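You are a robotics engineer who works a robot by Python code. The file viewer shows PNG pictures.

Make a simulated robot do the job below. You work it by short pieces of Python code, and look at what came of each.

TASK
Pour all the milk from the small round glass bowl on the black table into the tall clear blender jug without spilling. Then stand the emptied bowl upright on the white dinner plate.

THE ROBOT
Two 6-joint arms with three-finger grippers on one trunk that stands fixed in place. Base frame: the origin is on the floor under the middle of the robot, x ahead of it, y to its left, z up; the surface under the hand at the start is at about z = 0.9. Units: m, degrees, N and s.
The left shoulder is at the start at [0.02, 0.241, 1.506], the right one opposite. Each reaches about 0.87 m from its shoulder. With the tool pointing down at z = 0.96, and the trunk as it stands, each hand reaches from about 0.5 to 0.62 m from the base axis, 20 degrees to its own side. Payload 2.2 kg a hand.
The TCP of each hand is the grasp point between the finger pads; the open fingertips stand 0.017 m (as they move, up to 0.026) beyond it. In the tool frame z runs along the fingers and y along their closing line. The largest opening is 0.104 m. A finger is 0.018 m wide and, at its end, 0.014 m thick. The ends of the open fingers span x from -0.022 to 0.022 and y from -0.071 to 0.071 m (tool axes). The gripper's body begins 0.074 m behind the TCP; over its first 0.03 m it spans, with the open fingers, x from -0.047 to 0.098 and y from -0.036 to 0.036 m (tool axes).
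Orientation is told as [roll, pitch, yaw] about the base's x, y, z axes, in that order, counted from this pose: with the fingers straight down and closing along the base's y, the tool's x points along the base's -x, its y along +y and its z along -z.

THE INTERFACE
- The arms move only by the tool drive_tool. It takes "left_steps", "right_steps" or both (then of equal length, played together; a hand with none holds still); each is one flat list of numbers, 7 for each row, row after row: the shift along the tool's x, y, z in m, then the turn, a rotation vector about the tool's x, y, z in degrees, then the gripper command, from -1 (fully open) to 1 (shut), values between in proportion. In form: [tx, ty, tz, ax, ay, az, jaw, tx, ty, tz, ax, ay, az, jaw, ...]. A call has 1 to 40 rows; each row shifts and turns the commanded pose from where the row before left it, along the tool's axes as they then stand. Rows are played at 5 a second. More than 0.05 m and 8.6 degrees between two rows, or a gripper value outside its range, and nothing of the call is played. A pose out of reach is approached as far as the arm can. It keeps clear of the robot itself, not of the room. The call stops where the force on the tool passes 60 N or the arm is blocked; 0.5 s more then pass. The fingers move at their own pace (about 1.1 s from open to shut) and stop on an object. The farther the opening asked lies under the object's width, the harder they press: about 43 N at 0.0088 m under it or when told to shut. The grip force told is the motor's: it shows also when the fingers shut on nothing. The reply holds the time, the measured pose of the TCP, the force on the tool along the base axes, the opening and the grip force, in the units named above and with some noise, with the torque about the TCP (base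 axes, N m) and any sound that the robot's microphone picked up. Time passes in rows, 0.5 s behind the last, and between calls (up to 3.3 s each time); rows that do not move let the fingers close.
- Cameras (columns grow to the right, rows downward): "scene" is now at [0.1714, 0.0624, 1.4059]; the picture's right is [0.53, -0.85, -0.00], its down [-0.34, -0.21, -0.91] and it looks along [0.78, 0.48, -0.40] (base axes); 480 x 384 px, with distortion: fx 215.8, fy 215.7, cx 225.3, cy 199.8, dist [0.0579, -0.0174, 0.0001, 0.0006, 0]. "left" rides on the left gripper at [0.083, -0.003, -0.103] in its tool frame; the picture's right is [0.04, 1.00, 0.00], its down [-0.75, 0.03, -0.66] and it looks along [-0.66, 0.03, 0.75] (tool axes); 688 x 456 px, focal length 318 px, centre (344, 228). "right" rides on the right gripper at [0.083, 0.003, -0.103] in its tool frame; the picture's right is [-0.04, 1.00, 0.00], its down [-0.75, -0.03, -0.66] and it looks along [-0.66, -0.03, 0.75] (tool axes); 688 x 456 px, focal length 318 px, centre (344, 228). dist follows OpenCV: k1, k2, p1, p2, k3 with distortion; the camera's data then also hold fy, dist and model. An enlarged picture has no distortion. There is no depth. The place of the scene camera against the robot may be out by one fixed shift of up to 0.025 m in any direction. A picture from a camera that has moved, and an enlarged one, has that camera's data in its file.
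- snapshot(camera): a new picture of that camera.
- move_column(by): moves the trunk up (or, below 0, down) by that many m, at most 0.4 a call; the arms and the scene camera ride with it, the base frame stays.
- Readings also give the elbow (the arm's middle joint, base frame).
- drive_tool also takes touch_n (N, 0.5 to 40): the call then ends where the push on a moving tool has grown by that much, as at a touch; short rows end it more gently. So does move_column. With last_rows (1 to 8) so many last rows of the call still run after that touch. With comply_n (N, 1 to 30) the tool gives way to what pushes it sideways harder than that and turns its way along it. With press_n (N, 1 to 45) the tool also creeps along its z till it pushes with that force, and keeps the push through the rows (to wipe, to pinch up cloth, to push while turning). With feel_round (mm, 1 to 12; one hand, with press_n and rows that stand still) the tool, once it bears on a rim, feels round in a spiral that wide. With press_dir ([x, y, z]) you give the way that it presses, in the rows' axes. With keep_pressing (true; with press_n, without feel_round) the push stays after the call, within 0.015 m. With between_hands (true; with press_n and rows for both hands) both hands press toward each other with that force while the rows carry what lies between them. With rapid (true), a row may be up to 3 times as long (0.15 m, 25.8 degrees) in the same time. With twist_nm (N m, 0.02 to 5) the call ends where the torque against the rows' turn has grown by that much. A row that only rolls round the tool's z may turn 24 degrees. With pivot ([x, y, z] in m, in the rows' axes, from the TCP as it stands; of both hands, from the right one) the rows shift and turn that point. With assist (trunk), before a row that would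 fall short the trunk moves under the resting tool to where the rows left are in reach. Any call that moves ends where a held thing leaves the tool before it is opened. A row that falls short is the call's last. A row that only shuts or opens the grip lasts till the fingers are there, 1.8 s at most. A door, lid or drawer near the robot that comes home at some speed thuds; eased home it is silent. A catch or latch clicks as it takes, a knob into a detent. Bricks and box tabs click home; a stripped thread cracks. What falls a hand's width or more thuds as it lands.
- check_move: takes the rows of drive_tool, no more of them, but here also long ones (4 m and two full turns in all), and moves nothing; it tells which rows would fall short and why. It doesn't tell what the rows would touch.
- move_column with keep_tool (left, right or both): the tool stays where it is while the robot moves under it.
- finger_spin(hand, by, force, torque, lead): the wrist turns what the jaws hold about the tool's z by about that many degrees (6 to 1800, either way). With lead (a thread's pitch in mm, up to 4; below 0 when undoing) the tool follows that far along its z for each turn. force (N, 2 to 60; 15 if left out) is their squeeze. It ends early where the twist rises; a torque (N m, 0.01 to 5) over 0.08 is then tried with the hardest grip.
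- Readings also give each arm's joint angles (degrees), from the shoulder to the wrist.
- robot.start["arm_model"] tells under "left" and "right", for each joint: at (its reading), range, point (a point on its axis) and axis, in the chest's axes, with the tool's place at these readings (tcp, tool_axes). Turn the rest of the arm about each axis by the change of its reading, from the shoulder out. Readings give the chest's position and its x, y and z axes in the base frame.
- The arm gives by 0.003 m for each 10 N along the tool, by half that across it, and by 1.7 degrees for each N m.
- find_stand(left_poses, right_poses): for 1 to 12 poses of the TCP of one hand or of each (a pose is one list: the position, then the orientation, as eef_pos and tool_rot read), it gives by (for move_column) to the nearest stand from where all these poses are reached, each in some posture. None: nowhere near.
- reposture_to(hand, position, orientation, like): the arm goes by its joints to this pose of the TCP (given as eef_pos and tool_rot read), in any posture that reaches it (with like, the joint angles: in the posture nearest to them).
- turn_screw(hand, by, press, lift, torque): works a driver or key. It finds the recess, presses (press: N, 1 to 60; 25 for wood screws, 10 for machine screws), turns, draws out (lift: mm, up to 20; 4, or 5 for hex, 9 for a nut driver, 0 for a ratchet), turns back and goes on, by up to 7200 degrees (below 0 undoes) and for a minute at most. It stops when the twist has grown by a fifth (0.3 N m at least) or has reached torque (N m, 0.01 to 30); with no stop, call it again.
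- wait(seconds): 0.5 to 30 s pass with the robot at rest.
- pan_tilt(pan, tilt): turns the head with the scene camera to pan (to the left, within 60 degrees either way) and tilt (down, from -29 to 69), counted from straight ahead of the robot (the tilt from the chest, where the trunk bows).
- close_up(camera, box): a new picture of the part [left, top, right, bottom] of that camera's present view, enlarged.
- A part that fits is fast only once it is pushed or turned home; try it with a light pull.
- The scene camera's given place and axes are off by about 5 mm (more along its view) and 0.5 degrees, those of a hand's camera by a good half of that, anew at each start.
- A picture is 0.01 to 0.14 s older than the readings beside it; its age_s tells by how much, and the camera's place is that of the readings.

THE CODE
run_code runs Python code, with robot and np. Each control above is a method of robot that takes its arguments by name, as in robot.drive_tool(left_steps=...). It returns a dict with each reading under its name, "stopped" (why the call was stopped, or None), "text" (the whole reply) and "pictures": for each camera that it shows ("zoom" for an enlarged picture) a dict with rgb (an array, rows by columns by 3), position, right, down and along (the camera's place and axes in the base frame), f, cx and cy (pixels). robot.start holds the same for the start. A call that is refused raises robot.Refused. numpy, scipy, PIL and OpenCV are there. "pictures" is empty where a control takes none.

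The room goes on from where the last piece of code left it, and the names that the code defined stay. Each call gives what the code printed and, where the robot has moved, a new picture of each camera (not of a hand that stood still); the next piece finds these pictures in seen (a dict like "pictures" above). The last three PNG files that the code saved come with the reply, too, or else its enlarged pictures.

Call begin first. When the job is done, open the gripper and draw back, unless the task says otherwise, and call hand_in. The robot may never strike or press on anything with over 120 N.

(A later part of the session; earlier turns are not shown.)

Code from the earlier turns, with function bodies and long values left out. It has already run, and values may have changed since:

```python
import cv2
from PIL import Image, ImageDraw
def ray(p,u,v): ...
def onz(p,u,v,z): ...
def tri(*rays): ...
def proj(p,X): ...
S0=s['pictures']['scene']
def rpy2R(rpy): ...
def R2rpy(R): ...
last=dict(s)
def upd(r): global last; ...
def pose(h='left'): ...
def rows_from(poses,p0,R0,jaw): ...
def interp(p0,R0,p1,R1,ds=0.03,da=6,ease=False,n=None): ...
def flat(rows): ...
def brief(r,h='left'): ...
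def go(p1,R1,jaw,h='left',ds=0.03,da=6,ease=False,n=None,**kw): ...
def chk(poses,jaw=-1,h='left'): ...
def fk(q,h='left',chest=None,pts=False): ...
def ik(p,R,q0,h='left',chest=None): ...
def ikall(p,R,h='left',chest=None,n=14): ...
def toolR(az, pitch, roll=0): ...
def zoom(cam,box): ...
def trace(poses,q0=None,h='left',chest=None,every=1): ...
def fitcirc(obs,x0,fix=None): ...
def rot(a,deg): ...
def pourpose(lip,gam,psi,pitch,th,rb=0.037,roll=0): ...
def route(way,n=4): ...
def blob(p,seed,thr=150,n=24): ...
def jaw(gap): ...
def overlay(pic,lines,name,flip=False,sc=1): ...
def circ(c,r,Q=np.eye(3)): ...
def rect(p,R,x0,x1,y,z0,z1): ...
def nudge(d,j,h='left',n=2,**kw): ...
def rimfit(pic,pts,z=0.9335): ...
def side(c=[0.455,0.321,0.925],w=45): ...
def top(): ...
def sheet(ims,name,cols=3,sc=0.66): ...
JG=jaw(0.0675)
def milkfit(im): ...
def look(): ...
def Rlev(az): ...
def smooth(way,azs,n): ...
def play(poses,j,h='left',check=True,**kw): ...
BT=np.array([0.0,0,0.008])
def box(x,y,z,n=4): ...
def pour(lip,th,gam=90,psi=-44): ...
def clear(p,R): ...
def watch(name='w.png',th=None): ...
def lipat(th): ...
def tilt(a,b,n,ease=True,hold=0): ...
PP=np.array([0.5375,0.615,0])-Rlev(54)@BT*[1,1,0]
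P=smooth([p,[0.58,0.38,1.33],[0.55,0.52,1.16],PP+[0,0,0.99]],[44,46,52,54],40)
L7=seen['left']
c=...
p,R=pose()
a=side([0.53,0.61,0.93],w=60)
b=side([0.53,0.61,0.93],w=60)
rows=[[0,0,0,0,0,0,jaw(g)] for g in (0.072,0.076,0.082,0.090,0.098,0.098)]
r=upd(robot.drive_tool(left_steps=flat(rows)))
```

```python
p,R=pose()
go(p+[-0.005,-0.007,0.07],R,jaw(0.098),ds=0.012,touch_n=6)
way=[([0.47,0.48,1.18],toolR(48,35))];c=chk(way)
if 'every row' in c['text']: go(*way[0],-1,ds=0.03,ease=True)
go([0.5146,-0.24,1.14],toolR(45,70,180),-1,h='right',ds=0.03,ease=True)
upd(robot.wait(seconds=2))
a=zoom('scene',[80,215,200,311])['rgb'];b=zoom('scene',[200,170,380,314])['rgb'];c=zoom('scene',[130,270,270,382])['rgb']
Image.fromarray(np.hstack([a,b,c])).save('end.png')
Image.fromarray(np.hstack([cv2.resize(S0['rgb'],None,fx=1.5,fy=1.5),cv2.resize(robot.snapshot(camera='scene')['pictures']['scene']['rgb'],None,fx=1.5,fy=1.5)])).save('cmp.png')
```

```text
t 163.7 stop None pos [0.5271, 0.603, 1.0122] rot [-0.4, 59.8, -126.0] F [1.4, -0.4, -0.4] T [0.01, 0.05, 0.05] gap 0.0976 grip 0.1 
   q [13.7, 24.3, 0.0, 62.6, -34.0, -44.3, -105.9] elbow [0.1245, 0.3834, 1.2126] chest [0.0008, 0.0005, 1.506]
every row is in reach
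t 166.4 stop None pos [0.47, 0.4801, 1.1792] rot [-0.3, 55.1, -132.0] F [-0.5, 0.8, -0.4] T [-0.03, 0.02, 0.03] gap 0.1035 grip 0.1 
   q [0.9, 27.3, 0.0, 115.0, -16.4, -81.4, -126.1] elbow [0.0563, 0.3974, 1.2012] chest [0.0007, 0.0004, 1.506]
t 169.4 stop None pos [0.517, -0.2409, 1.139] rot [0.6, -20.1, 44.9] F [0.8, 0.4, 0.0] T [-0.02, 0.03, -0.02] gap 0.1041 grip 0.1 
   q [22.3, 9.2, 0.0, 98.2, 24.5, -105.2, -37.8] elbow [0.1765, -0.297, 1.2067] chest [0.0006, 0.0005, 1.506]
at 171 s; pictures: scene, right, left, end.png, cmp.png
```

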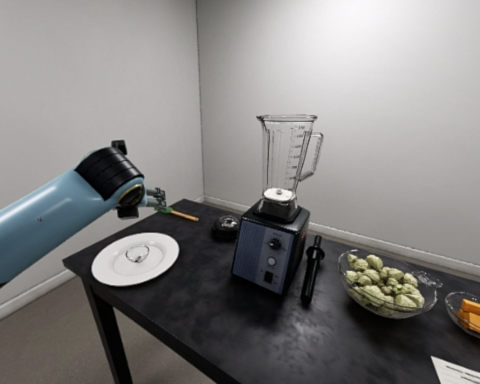

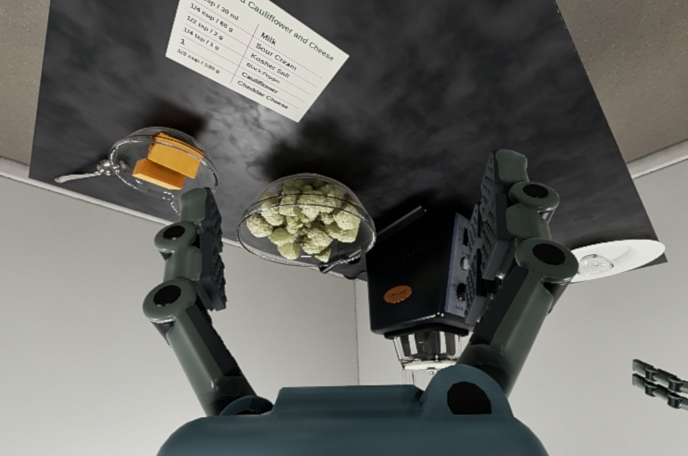

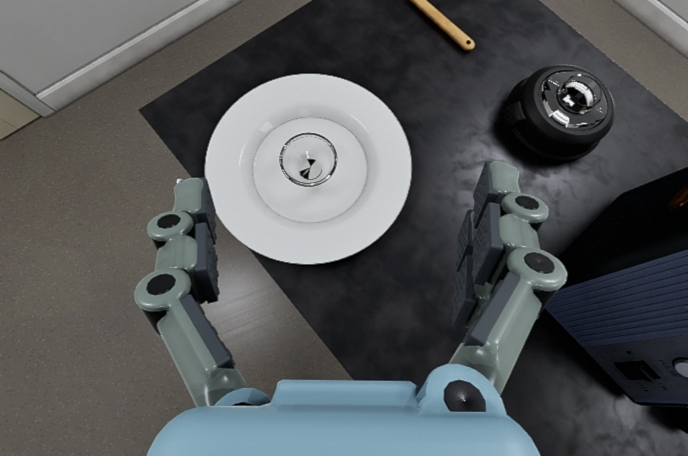

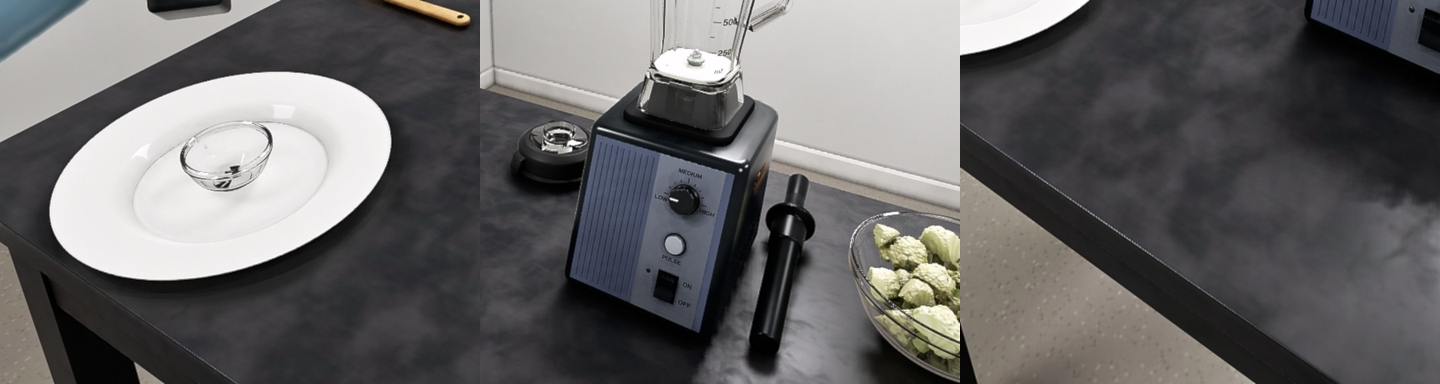

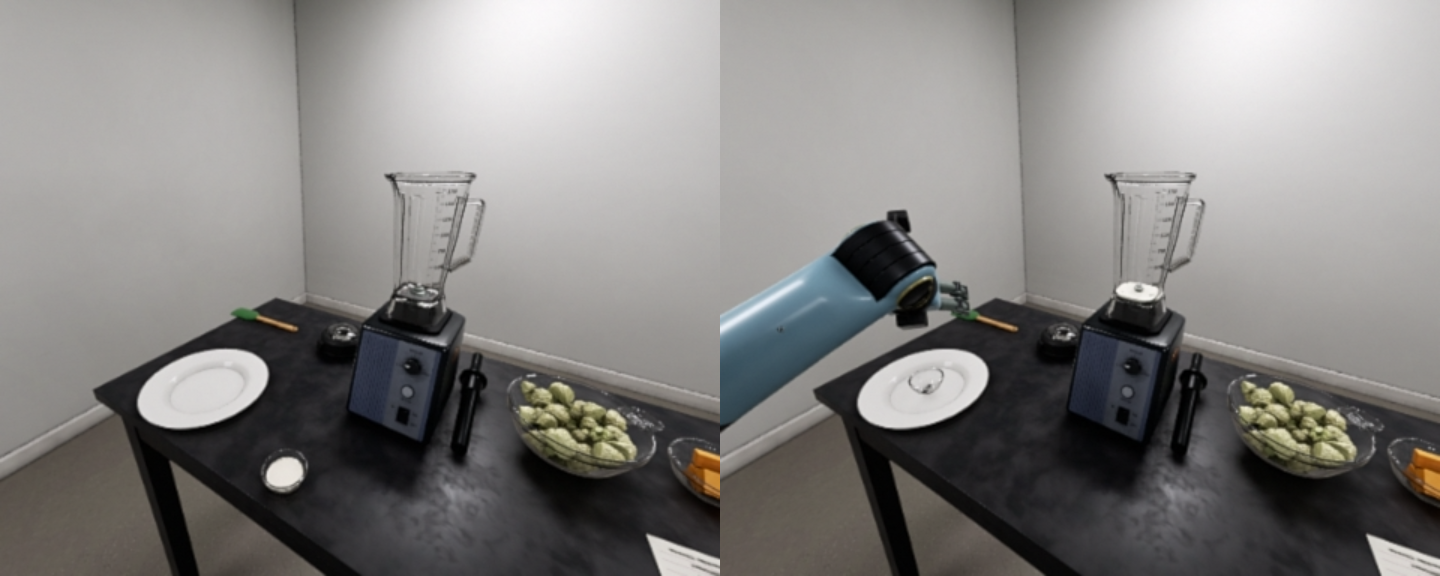

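Request:
hand_in()

```text
Handed in.
```

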